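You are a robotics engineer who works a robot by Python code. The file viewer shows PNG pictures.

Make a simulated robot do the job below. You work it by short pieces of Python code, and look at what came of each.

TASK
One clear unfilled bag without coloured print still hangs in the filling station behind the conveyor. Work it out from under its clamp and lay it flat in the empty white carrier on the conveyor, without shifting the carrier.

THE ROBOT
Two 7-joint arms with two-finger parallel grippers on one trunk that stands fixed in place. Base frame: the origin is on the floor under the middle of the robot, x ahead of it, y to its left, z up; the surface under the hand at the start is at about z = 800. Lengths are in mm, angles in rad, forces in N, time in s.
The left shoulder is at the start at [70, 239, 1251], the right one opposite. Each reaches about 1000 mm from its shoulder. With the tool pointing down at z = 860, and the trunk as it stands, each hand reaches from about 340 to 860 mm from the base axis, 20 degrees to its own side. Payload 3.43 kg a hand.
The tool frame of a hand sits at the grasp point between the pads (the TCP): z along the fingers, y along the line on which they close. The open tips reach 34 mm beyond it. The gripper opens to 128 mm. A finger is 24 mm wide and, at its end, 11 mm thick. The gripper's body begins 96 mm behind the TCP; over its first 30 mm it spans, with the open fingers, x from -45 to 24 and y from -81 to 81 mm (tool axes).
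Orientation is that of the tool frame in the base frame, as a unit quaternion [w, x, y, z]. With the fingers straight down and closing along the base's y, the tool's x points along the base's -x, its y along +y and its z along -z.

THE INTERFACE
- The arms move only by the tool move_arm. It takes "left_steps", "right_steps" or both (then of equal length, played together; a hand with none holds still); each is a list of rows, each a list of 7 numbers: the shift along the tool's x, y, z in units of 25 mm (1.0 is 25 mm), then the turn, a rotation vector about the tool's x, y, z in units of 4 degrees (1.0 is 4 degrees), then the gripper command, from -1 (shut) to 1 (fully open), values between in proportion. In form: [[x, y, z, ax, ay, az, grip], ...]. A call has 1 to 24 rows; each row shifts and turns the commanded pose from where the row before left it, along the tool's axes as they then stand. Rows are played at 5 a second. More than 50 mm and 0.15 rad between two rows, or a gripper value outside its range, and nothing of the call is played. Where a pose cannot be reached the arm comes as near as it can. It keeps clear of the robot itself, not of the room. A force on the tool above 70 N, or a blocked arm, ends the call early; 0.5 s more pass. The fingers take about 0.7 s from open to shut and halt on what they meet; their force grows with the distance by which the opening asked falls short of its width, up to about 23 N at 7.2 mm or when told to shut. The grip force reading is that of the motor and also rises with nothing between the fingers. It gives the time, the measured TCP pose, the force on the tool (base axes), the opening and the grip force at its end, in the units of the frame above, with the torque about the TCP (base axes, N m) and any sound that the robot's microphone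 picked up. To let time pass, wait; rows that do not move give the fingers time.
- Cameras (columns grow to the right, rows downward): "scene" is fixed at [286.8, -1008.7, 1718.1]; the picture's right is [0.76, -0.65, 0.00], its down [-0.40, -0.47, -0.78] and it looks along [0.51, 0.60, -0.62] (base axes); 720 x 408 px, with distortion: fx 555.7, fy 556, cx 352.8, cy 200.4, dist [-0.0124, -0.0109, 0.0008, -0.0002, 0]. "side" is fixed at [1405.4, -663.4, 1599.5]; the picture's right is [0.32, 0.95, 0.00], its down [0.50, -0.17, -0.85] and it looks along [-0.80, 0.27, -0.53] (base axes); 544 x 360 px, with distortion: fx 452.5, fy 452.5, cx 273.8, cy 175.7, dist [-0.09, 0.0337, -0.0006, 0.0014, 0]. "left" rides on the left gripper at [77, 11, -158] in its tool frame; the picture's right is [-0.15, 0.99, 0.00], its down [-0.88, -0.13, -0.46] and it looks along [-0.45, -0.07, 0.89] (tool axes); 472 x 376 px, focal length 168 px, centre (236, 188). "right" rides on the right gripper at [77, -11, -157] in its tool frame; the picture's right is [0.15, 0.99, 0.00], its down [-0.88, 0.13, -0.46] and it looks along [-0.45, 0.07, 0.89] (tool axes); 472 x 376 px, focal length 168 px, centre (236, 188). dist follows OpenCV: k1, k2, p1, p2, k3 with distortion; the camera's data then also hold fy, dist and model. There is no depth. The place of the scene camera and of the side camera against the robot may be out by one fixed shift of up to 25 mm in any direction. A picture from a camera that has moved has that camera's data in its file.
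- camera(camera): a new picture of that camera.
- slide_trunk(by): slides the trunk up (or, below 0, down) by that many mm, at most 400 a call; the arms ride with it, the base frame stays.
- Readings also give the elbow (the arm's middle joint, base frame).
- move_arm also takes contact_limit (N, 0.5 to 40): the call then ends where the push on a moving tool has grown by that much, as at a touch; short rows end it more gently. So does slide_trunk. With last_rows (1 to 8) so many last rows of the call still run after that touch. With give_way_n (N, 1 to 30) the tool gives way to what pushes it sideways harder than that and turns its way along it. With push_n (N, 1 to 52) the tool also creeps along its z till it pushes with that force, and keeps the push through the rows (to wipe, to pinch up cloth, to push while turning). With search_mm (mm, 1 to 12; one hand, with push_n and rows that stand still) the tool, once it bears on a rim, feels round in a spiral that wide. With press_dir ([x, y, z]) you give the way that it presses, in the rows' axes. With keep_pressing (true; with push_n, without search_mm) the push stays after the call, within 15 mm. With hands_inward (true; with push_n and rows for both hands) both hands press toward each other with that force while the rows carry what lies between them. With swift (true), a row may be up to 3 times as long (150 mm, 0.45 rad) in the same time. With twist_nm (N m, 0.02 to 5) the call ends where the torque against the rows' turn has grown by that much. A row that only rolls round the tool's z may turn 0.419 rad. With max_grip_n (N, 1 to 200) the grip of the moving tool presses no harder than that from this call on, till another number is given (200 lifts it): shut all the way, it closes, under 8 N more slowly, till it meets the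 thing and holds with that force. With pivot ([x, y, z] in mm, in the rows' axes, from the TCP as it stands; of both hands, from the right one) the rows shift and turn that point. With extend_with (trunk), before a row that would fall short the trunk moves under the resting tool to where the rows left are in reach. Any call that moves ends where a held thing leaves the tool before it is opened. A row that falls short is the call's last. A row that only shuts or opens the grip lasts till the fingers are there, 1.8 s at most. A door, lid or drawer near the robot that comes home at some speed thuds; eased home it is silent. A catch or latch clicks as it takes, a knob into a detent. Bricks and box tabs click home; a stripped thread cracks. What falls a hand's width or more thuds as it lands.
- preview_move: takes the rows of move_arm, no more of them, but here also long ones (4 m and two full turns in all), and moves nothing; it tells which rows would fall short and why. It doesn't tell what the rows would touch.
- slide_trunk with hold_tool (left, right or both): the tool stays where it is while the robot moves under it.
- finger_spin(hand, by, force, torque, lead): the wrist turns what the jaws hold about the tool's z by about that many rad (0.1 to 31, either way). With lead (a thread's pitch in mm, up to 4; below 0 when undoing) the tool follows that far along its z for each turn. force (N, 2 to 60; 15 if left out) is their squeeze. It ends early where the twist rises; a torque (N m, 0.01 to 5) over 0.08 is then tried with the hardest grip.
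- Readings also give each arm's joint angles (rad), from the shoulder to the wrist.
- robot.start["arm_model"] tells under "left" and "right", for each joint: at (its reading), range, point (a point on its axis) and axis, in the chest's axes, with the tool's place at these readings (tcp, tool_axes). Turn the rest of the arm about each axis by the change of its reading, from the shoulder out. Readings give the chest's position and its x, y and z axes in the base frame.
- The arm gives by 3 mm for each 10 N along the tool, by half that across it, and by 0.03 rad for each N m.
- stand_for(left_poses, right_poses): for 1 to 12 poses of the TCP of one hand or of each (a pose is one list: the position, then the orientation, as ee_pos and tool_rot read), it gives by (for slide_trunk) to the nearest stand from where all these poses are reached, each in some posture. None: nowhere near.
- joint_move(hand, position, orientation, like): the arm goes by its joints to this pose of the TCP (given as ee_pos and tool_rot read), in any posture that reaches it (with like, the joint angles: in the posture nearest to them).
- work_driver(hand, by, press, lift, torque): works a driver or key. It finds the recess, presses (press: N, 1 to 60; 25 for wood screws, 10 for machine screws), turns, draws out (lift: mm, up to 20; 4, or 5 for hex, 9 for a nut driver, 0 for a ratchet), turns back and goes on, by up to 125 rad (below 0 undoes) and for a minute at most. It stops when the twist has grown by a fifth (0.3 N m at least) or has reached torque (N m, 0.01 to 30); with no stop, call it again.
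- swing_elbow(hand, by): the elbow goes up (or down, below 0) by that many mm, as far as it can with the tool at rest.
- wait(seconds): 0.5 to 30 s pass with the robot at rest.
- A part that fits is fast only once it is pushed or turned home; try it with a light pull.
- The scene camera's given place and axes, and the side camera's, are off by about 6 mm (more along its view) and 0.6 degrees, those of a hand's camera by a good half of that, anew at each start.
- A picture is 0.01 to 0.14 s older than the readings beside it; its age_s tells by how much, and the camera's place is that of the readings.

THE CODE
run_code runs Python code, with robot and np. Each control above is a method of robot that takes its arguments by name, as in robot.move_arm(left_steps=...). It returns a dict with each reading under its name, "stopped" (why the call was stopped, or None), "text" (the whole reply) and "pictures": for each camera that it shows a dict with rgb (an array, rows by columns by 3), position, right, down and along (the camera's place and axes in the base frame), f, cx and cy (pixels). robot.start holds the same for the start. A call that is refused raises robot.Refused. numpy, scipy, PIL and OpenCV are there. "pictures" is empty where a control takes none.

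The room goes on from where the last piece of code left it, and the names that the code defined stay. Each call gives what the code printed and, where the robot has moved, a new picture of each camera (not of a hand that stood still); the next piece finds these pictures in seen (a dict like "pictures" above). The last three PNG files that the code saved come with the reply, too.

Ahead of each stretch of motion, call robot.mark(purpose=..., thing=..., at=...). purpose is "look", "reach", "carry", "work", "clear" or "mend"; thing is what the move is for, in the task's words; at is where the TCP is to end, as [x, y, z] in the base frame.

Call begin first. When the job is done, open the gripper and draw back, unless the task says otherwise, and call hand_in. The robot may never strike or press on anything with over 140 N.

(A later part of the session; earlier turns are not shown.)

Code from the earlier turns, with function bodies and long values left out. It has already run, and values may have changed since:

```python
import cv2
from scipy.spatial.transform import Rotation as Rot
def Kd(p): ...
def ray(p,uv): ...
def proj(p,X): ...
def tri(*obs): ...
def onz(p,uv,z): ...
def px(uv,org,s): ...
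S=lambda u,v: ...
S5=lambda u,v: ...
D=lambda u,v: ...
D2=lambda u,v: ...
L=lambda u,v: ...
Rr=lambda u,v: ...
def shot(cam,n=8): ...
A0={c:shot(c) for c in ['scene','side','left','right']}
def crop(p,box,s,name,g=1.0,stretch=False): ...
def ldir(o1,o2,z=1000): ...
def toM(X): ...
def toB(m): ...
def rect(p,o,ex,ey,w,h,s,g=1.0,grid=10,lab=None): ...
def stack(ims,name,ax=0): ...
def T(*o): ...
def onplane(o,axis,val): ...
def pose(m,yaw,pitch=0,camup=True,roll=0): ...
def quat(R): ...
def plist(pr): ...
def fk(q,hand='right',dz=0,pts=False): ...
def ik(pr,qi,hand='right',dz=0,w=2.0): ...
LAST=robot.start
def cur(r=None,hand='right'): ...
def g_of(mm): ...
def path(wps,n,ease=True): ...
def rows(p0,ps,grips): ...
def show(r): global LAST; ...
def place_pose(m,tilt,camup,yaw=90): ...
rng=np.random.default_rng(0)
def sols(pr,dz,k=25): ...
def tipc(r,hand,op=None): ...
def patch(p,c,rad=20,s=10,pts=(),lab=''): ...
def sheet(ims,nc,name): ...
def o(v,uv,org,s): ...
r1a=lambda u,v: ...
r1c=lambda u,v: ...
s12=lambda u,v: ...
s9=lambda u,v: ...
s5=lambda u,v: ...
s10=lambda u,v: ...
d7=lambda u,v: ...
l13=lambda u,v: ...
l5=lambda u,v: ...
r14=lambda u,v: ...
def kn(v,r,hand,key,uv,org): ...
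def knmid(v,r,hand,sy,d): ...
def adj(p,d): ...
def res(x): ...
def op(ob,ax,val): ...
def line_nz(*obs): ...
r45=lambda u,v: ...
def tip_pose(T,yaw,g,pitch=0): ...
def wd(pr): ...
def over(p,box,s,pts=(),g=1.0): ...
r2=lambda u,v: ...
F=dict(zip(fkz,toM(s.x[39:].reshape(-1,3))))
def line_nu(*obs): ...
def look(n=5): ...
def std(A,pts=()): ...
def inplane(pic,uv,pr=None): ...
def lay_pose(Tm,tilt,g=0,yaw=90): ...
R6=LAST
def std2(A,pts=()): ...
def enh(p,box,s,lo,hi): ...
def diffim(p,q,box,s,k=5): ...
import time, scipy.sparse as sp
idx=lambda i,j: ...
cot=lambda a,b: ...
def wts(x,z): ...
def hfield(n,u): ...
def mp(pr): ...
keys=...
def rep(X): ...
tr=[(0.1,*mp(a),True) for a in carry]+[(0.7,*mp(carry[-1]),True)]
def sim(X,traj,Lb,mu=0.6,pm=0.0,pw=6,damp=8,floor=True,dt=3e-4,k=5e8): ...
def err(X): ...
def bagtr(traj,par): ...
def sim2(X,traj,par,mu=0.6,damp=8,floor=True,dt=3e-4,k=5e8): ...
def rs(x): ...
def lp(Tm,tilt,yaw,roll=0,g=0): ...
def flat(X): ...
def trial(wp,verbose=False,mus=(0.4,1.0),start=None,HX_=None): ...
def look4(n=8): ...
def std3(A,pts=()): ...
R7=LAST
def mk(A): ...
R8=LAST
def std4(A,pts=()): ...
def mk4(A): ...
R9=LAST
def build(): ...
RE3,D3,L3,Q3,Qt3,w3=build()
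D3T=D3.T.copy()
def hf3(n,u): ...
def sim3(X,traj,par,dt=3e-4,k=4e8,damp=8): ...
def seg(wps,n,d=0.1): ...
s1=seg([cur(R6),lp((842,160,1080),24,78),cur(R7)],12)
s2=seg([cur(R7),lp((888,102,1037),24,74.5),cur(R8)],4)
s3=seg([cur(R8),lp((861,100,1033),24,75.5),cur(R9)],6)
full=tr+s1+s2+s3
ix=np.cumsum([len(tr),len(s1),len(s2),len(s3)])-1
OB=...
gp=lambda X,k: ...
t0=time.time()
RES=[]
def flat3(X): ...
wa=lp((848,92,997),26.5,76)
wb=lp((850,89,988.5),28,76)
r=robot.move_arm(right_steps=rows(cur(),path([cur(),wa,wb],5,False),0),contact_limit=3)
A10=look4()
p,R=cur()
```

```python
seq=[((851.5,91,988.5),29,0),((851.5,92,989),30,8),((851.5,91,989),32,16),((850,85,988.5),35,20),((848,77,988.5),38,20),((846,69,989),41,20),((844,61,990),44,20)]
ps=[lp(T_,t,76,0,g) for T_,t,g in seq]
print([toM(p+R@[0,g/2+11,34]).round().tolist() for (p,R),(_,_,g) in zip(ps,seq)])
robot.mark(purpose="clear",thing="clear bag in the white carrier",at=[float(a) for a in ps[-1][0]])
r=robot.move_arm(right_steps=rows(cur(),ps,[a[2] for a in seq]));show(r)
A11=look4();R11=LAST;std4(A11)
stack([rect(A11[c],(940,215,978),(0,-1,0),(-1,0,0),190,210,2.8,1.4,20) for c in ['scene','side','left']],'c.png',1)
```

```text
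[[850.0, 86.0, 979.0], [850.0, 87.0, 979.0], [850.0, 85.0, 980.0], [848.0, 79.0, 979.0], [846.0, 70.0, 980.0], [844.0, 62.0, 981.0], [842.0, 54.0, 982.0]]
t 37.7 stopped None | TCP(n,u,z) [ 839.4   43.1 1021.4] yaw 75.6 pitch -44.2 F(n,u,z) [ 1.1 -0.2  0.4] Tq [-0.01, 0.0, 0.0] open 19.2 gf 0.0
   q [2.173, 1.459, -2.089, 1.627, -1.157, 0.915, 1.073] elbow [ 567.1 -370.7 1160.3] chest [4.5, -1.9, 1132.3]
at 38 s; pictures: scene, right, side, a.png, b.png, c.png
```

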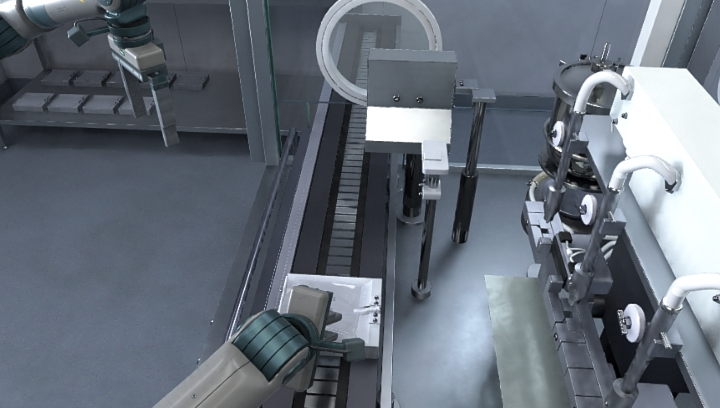

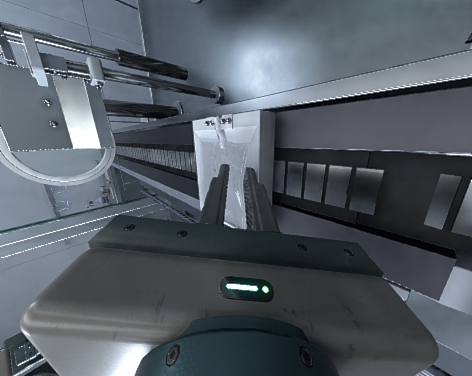

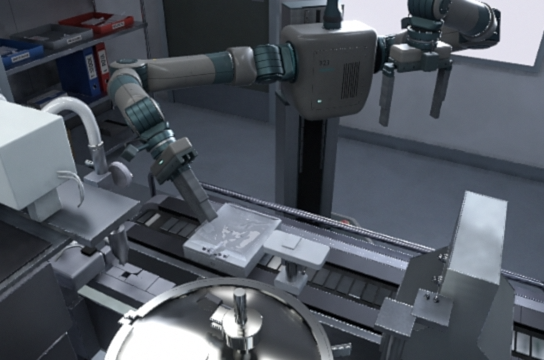

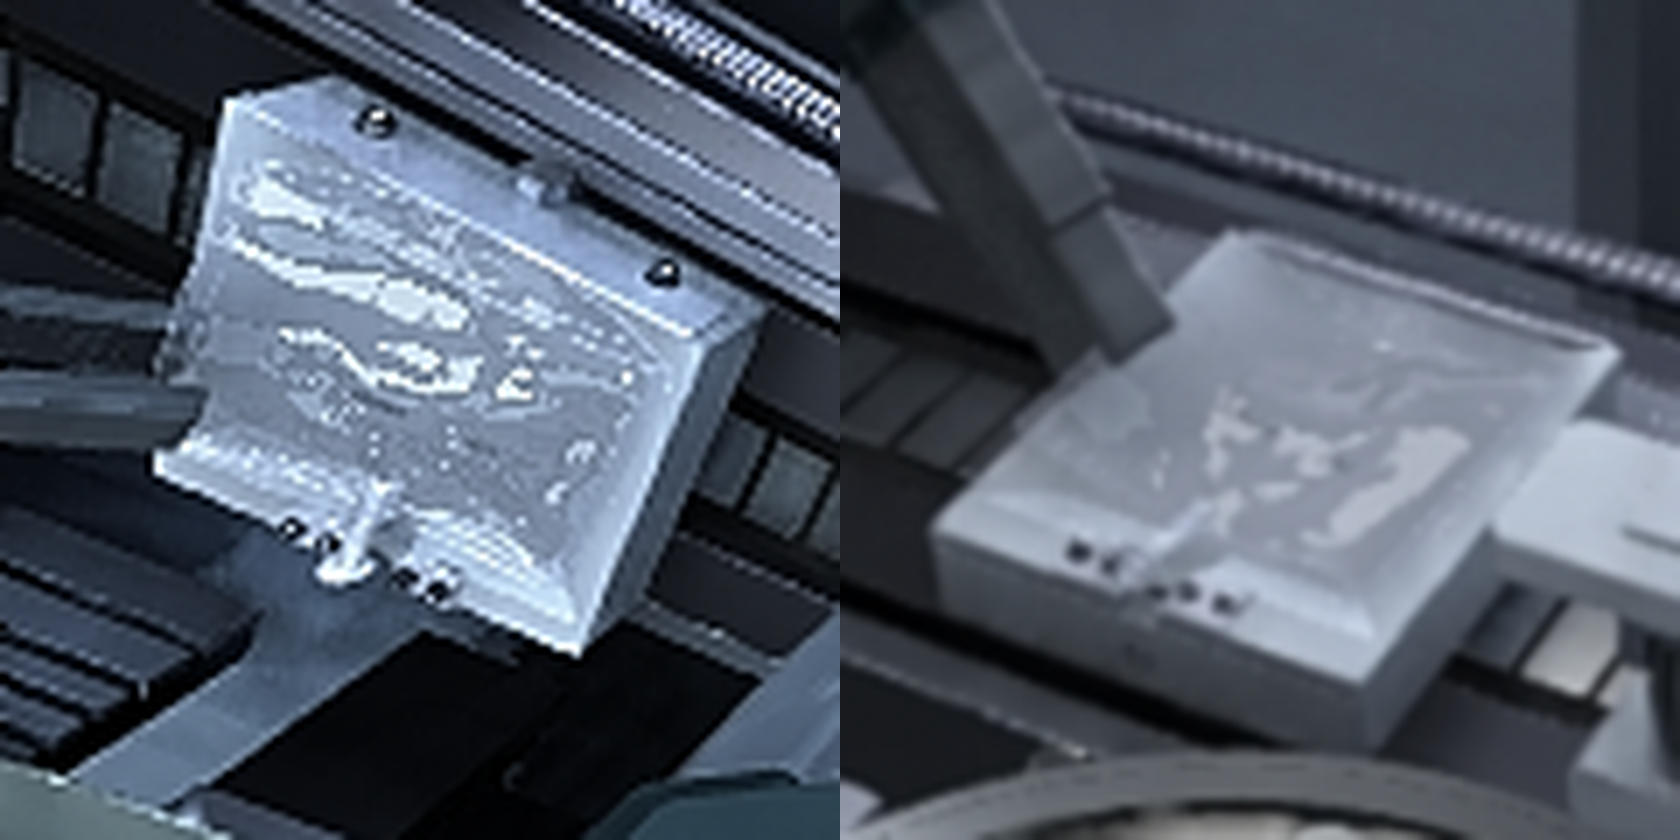

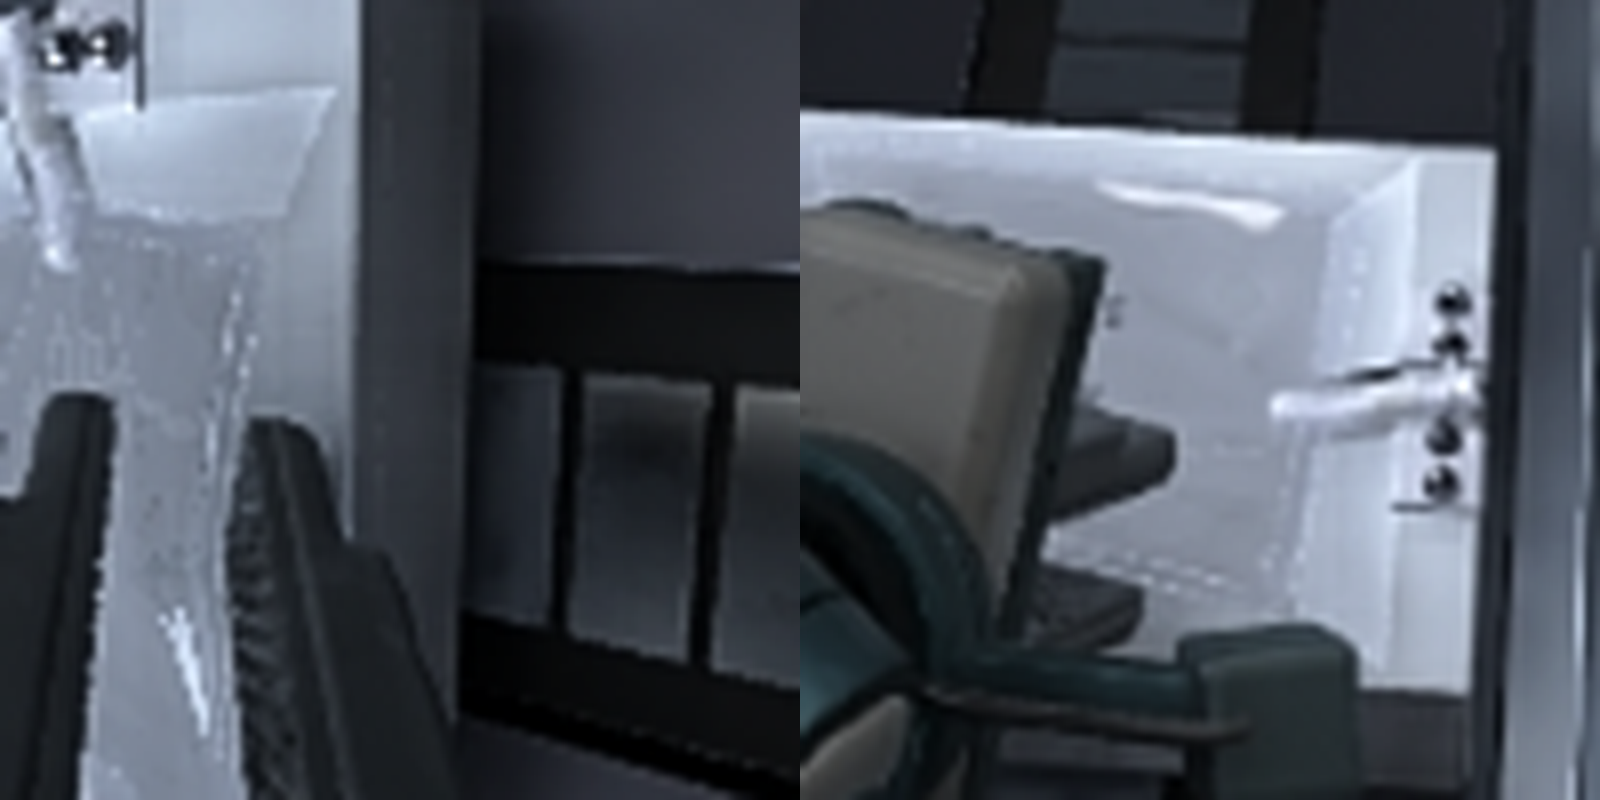

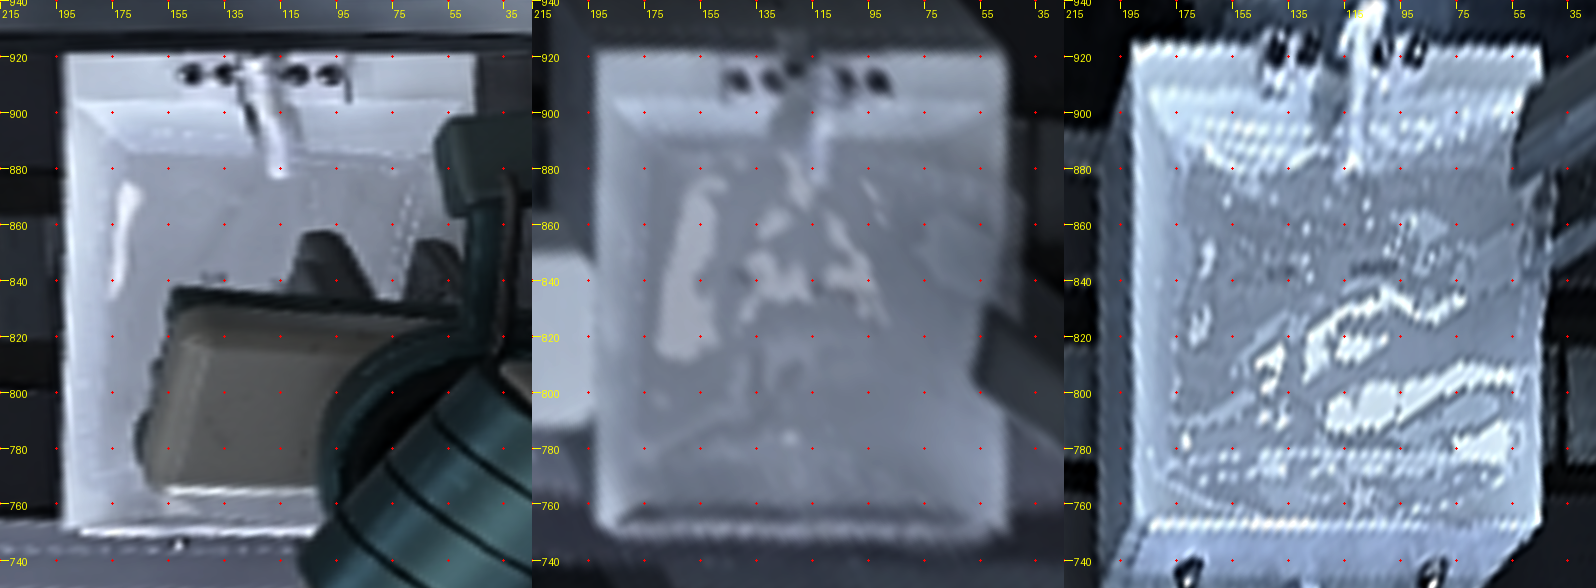

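```python
seq=[((842,54,990),44.5,20),((840,45,991),45,20),((837,33,994),45,20)]
ps=[lp(T_,t,76,0,g) for T_,t,g in seq]
E_=place_pose((770,-75,1140),45,True,70)
p2=path([ps[-1],E_],8);gs=[20,20,20]+[20,30,48,70,92,112,128,128]
print([toM(p+R@[0,g/2+11,34]).round().tolist() for (p,R),g in zip(ps+p2,gs)])
rw=rows(cur(),ps+p2,gs);pv=robot.preview_move(right_steps=rw)['text'];print(pv)
if pv.startswith('every'):
    robot.mark(purpose="clear",thing="clear bag in the white carrier",at=[float(a) for a in E_[0]])
    r=robot.move_arm(right_steps=rw);show(r)
    A12=look4();R12=LAST
    stack([over(A12['left'],(0,140,120,260),7,(),1.4),over(A12['side'],(170,170,290,290),7,(),1.1)],'a.png',1)
    over(A12['scene'],(260,260,400,375),10,[toB(F[k]) for k in('c0','c1','c2','c3')],1.6).save('b.png')
    stack([rect(A12[c],(940,215,978),(0,-1,0),(-1,0,0),190,210,2.8,1.4,20) for c in ['scene','side','left']],'c.png',1)
```

```text
[[840.0, 47.0, 982.0], [838.0, 37.0, 983.0], [835.0, 25.0, 986.0], [831.0, 20.0, 993.0], [823.0, 5.0, 1004.0], [811.0, -16.0, 1016.0], [799.0, -37.0, 1026.0], [787.0, -59.0, 1036.0], [774.0, -80.0, 1047.0], [764.0, -97.0, 1056.0], [760.0, -102.0, 1063.0]]
every row is in reach
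t 40.4 stopped None | TCP(n,u,z) [ 771.7  -74.7 1137.5] yaw 70.2 pitch -44.8 F(n,u,z) [-0.6 -0.8  0.4] Tq [0.02, -0.01, -0.02] open 127.6 gf 0.0
   q [2.464, 1.688, -1.845, 1.794, -1.306, 1.428, 1.314] elbow [ 519.2 -431.  1109.6] chest [3.5, -2.7, 1132.3]
at 40 s; pictures: scene, right, side, a.png, b.png, c.png
```

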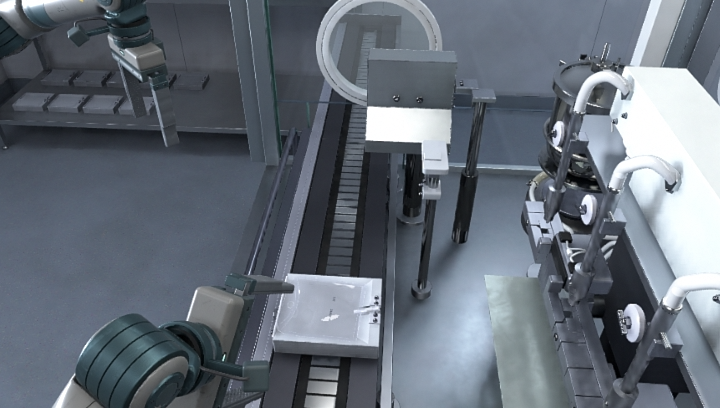

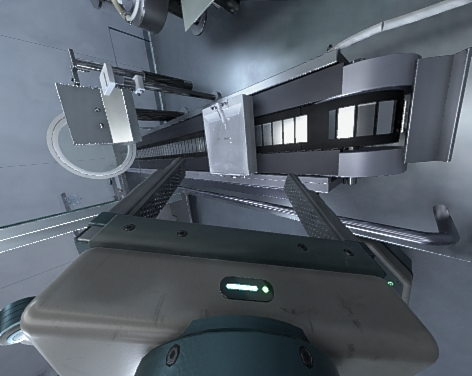

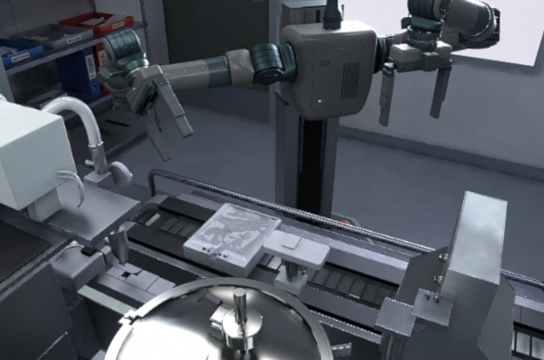

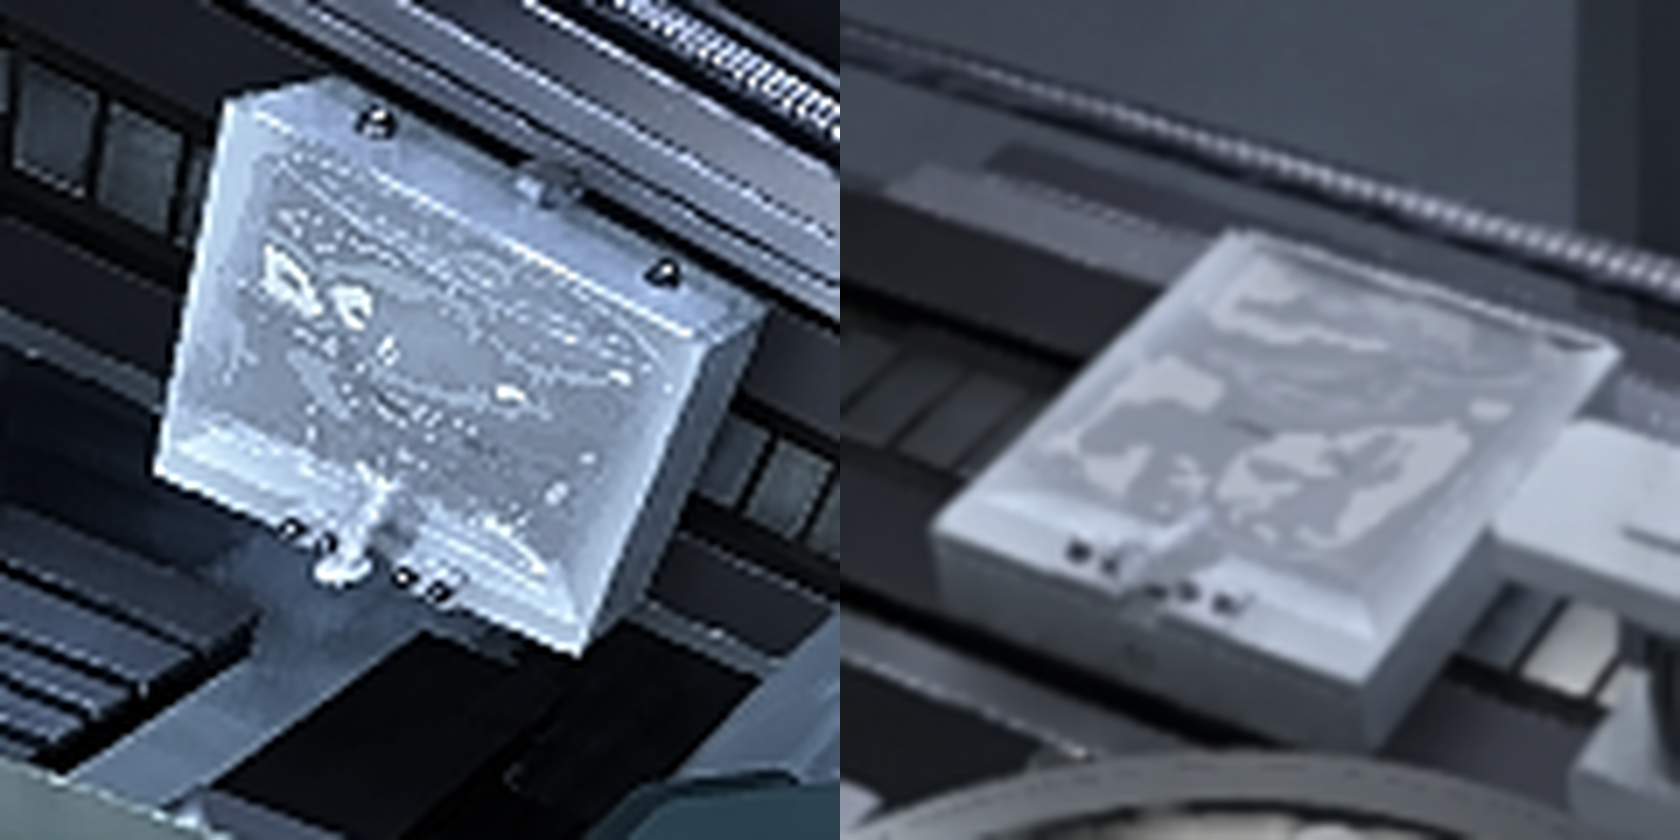

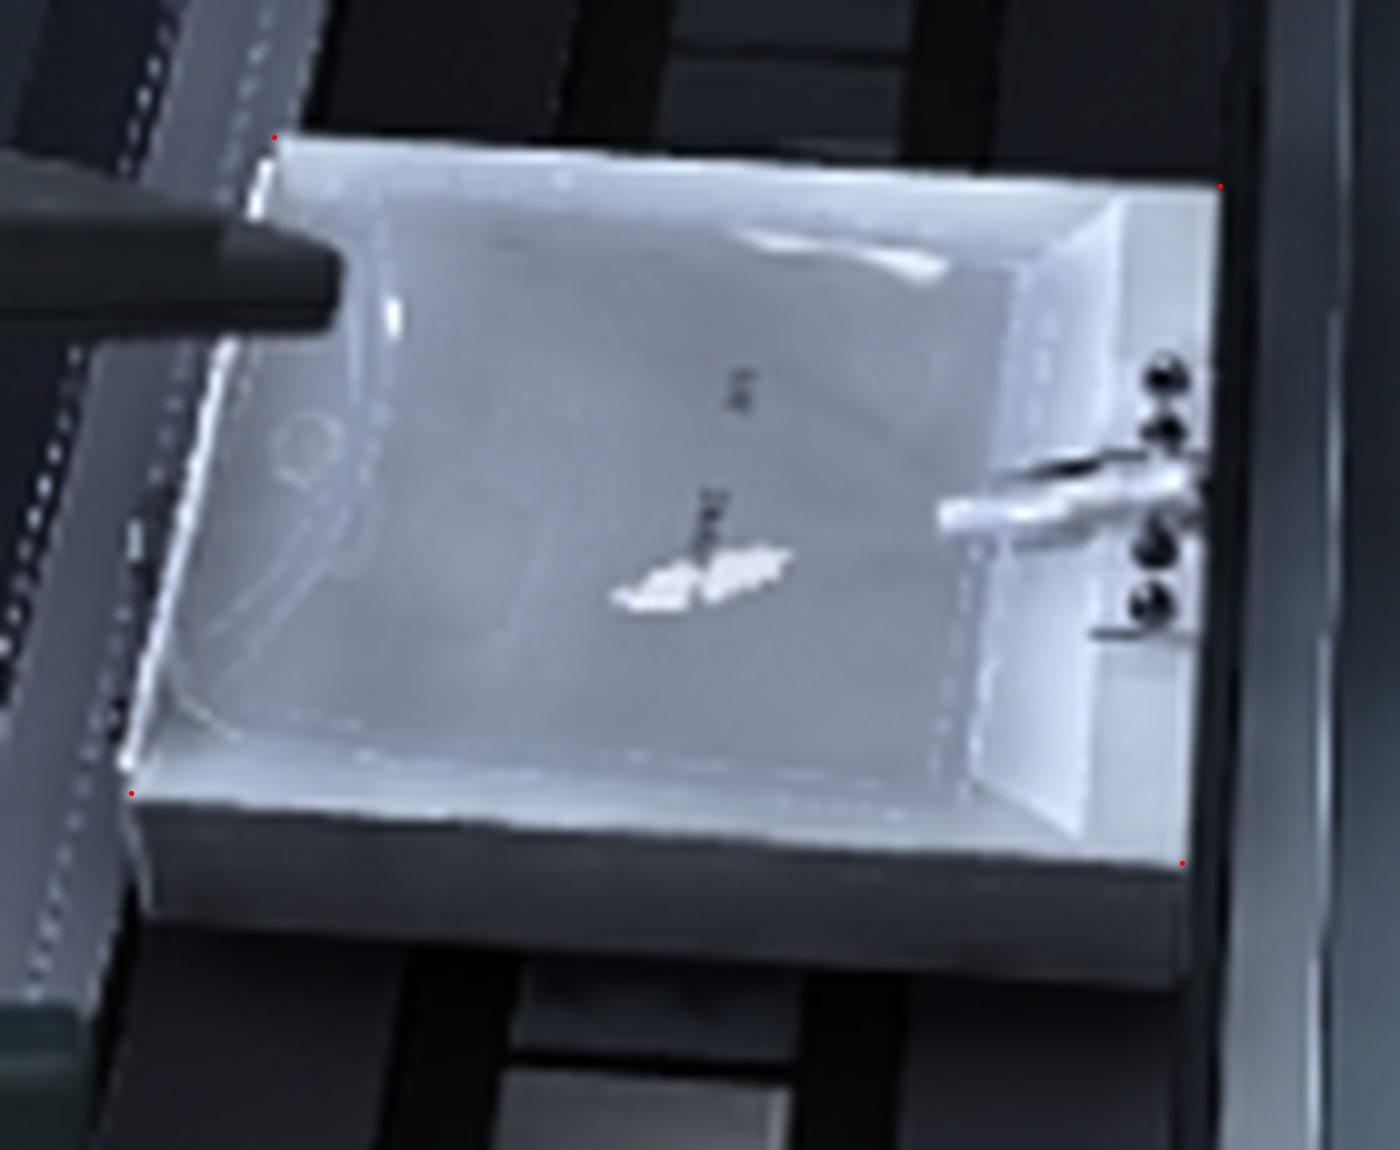

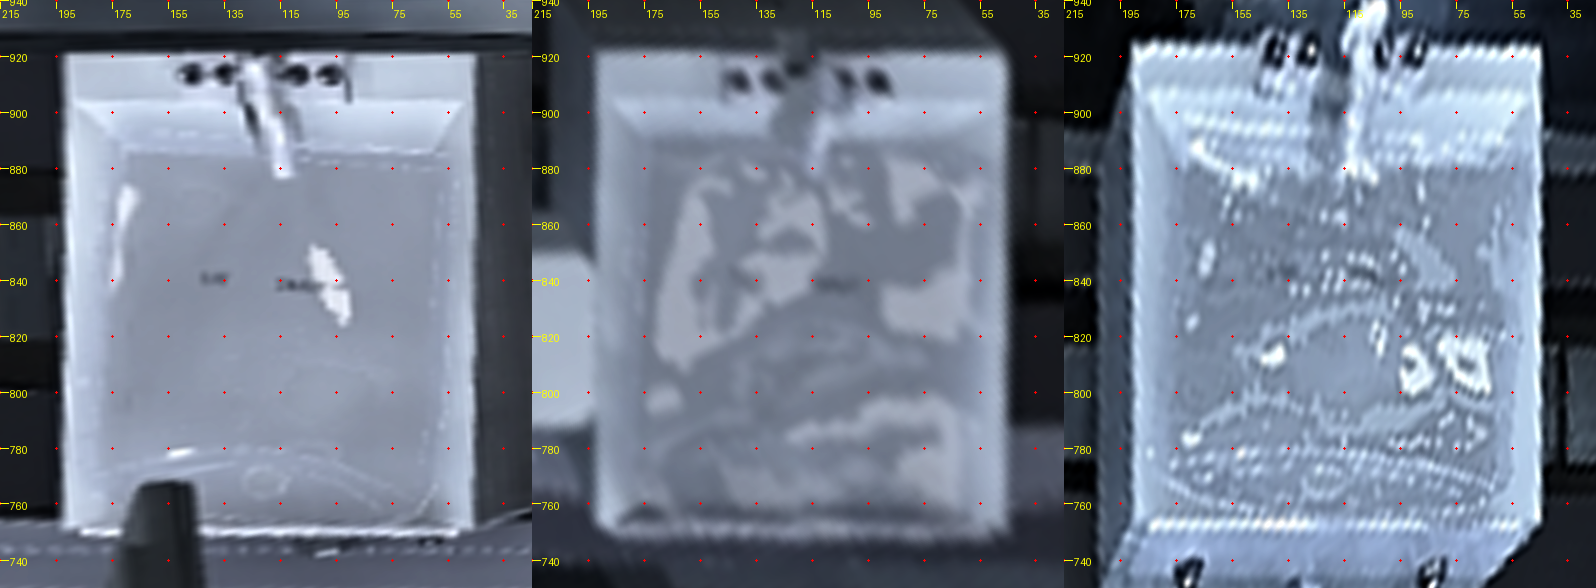

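```python
diffim(A12['scene'],A0['scene'],(220,100,720,408),3,3).save('a.png')
crop(A12['right'],(190,85,275,185),11,'b.png',1.3)
Lc,Dc,Rc,Sc=mk4(A12);S10=lambda u,v:(A12['scene'],px((u,v),(260,260),10))
print('print',T(S10(712,522),Dc(1252,428)),'port base',T(S10(942,517),Lc(385,485)),'port end',T(S10(1190,487),Lc(343,570)))
for cam,box in (('scene',(345,335,392,365)),('side',(180,240,260,282))):
    a,b=[cv2.cvtColor(A[cam]['rgb'][box[1]:box[3],box[0]:box[2]],cv2.COLOR_RGB2GRAY).astype(np.float32) for A in (A0,A12)]
    w=np.eye(2,3,dtype=np.float32);print(cam,cv2.findTransformECC(a,b,w,cv2.MOTION_TRANSLATION)[1][:,2].round(2).tolist())
```

```text
print (array([839.2, 108.1, 979.3]), array([0.4, 0.4])) port base (array([877.9, 113.5, 979. ]), array([1., 1.])) port end (array([918.4, 114.4, 987.6]), array([0.4, 0.4]))
scene [0.1599999964237213, 0.4000000059604645]
side [-0.20999999344348907, 0.2800000011920929]
at 40 s; pictures: a.png, b.png
```

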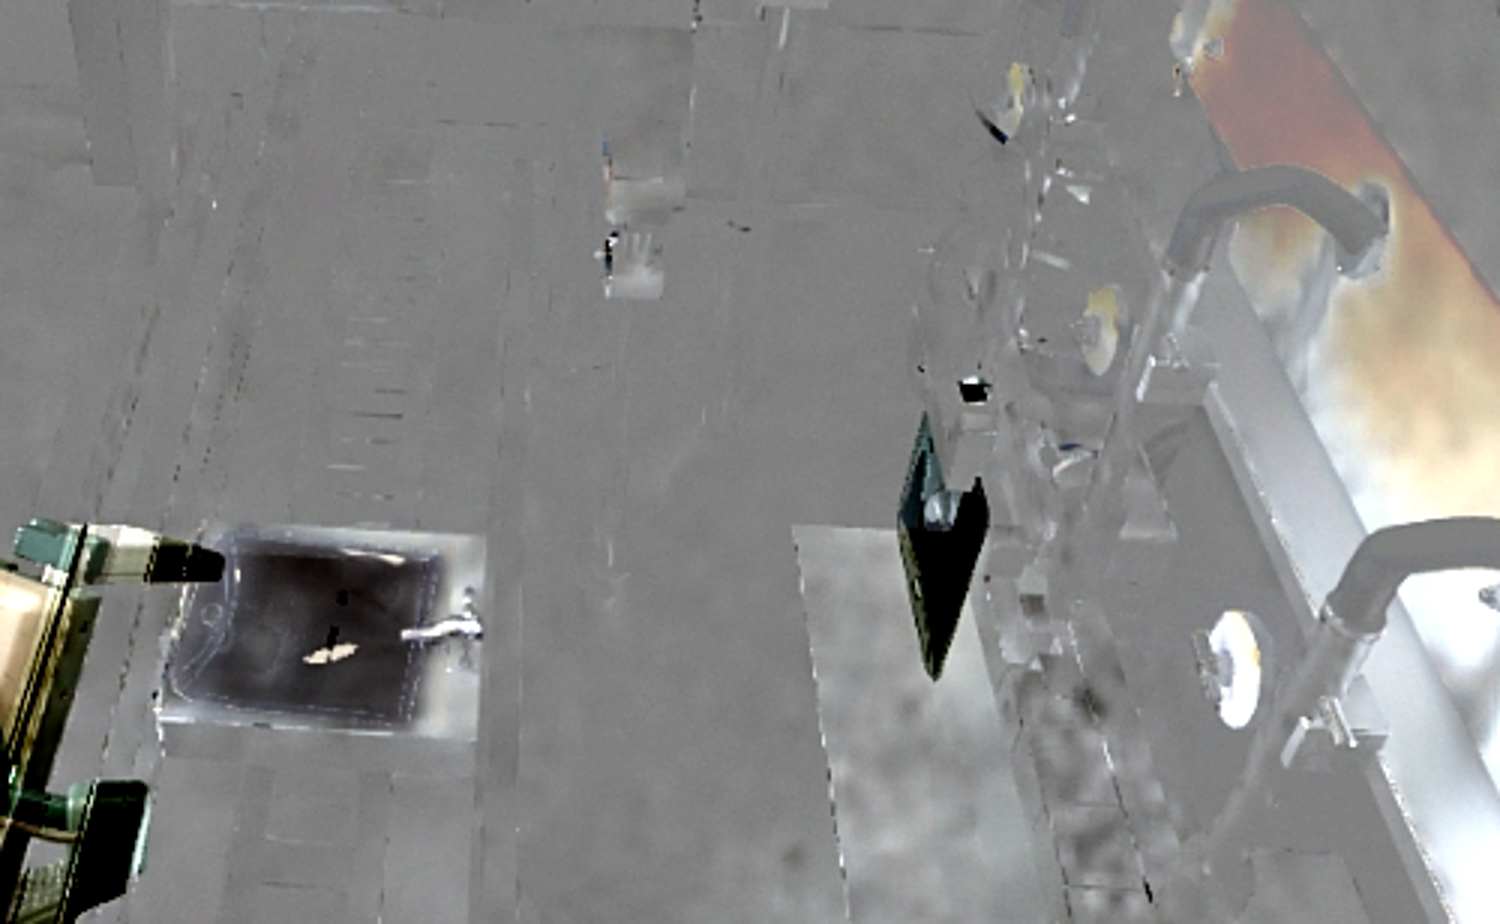

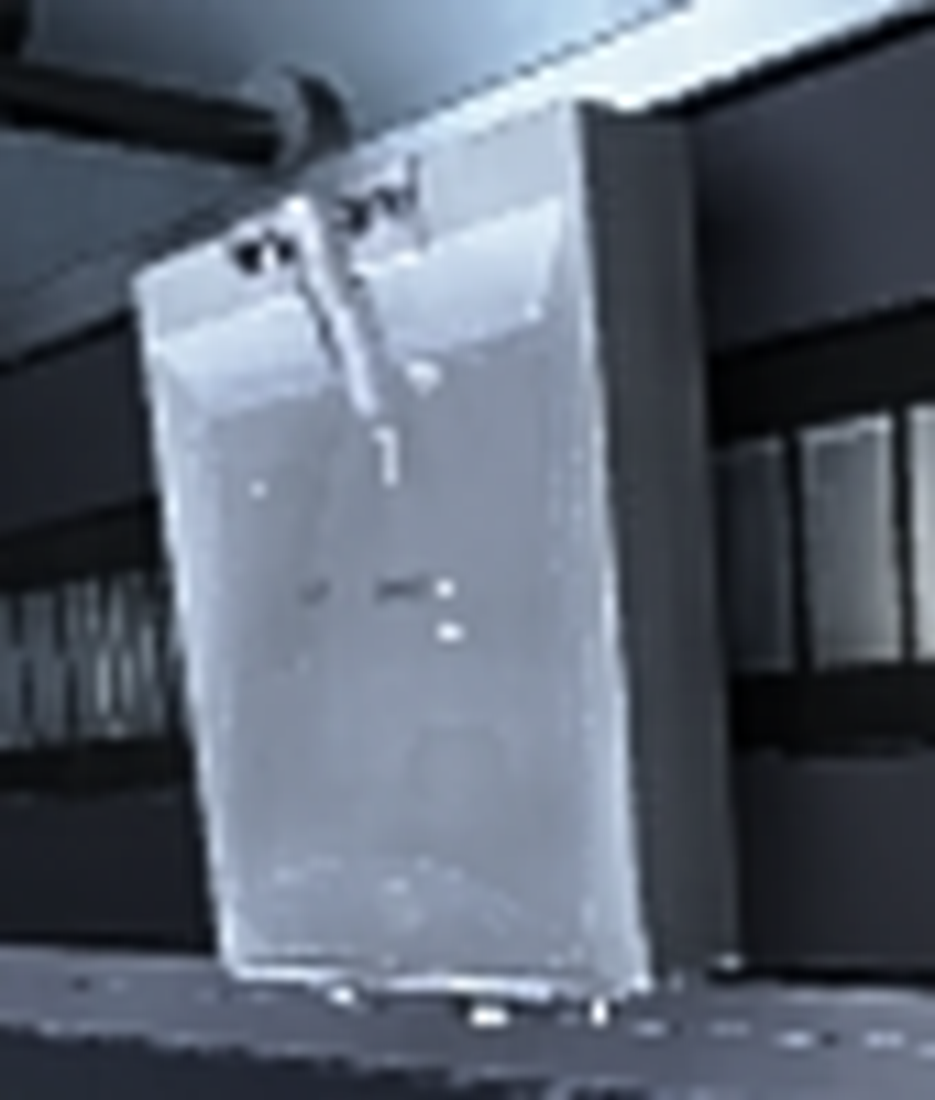

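Request:
hand_in()

```text
Handed in.
```

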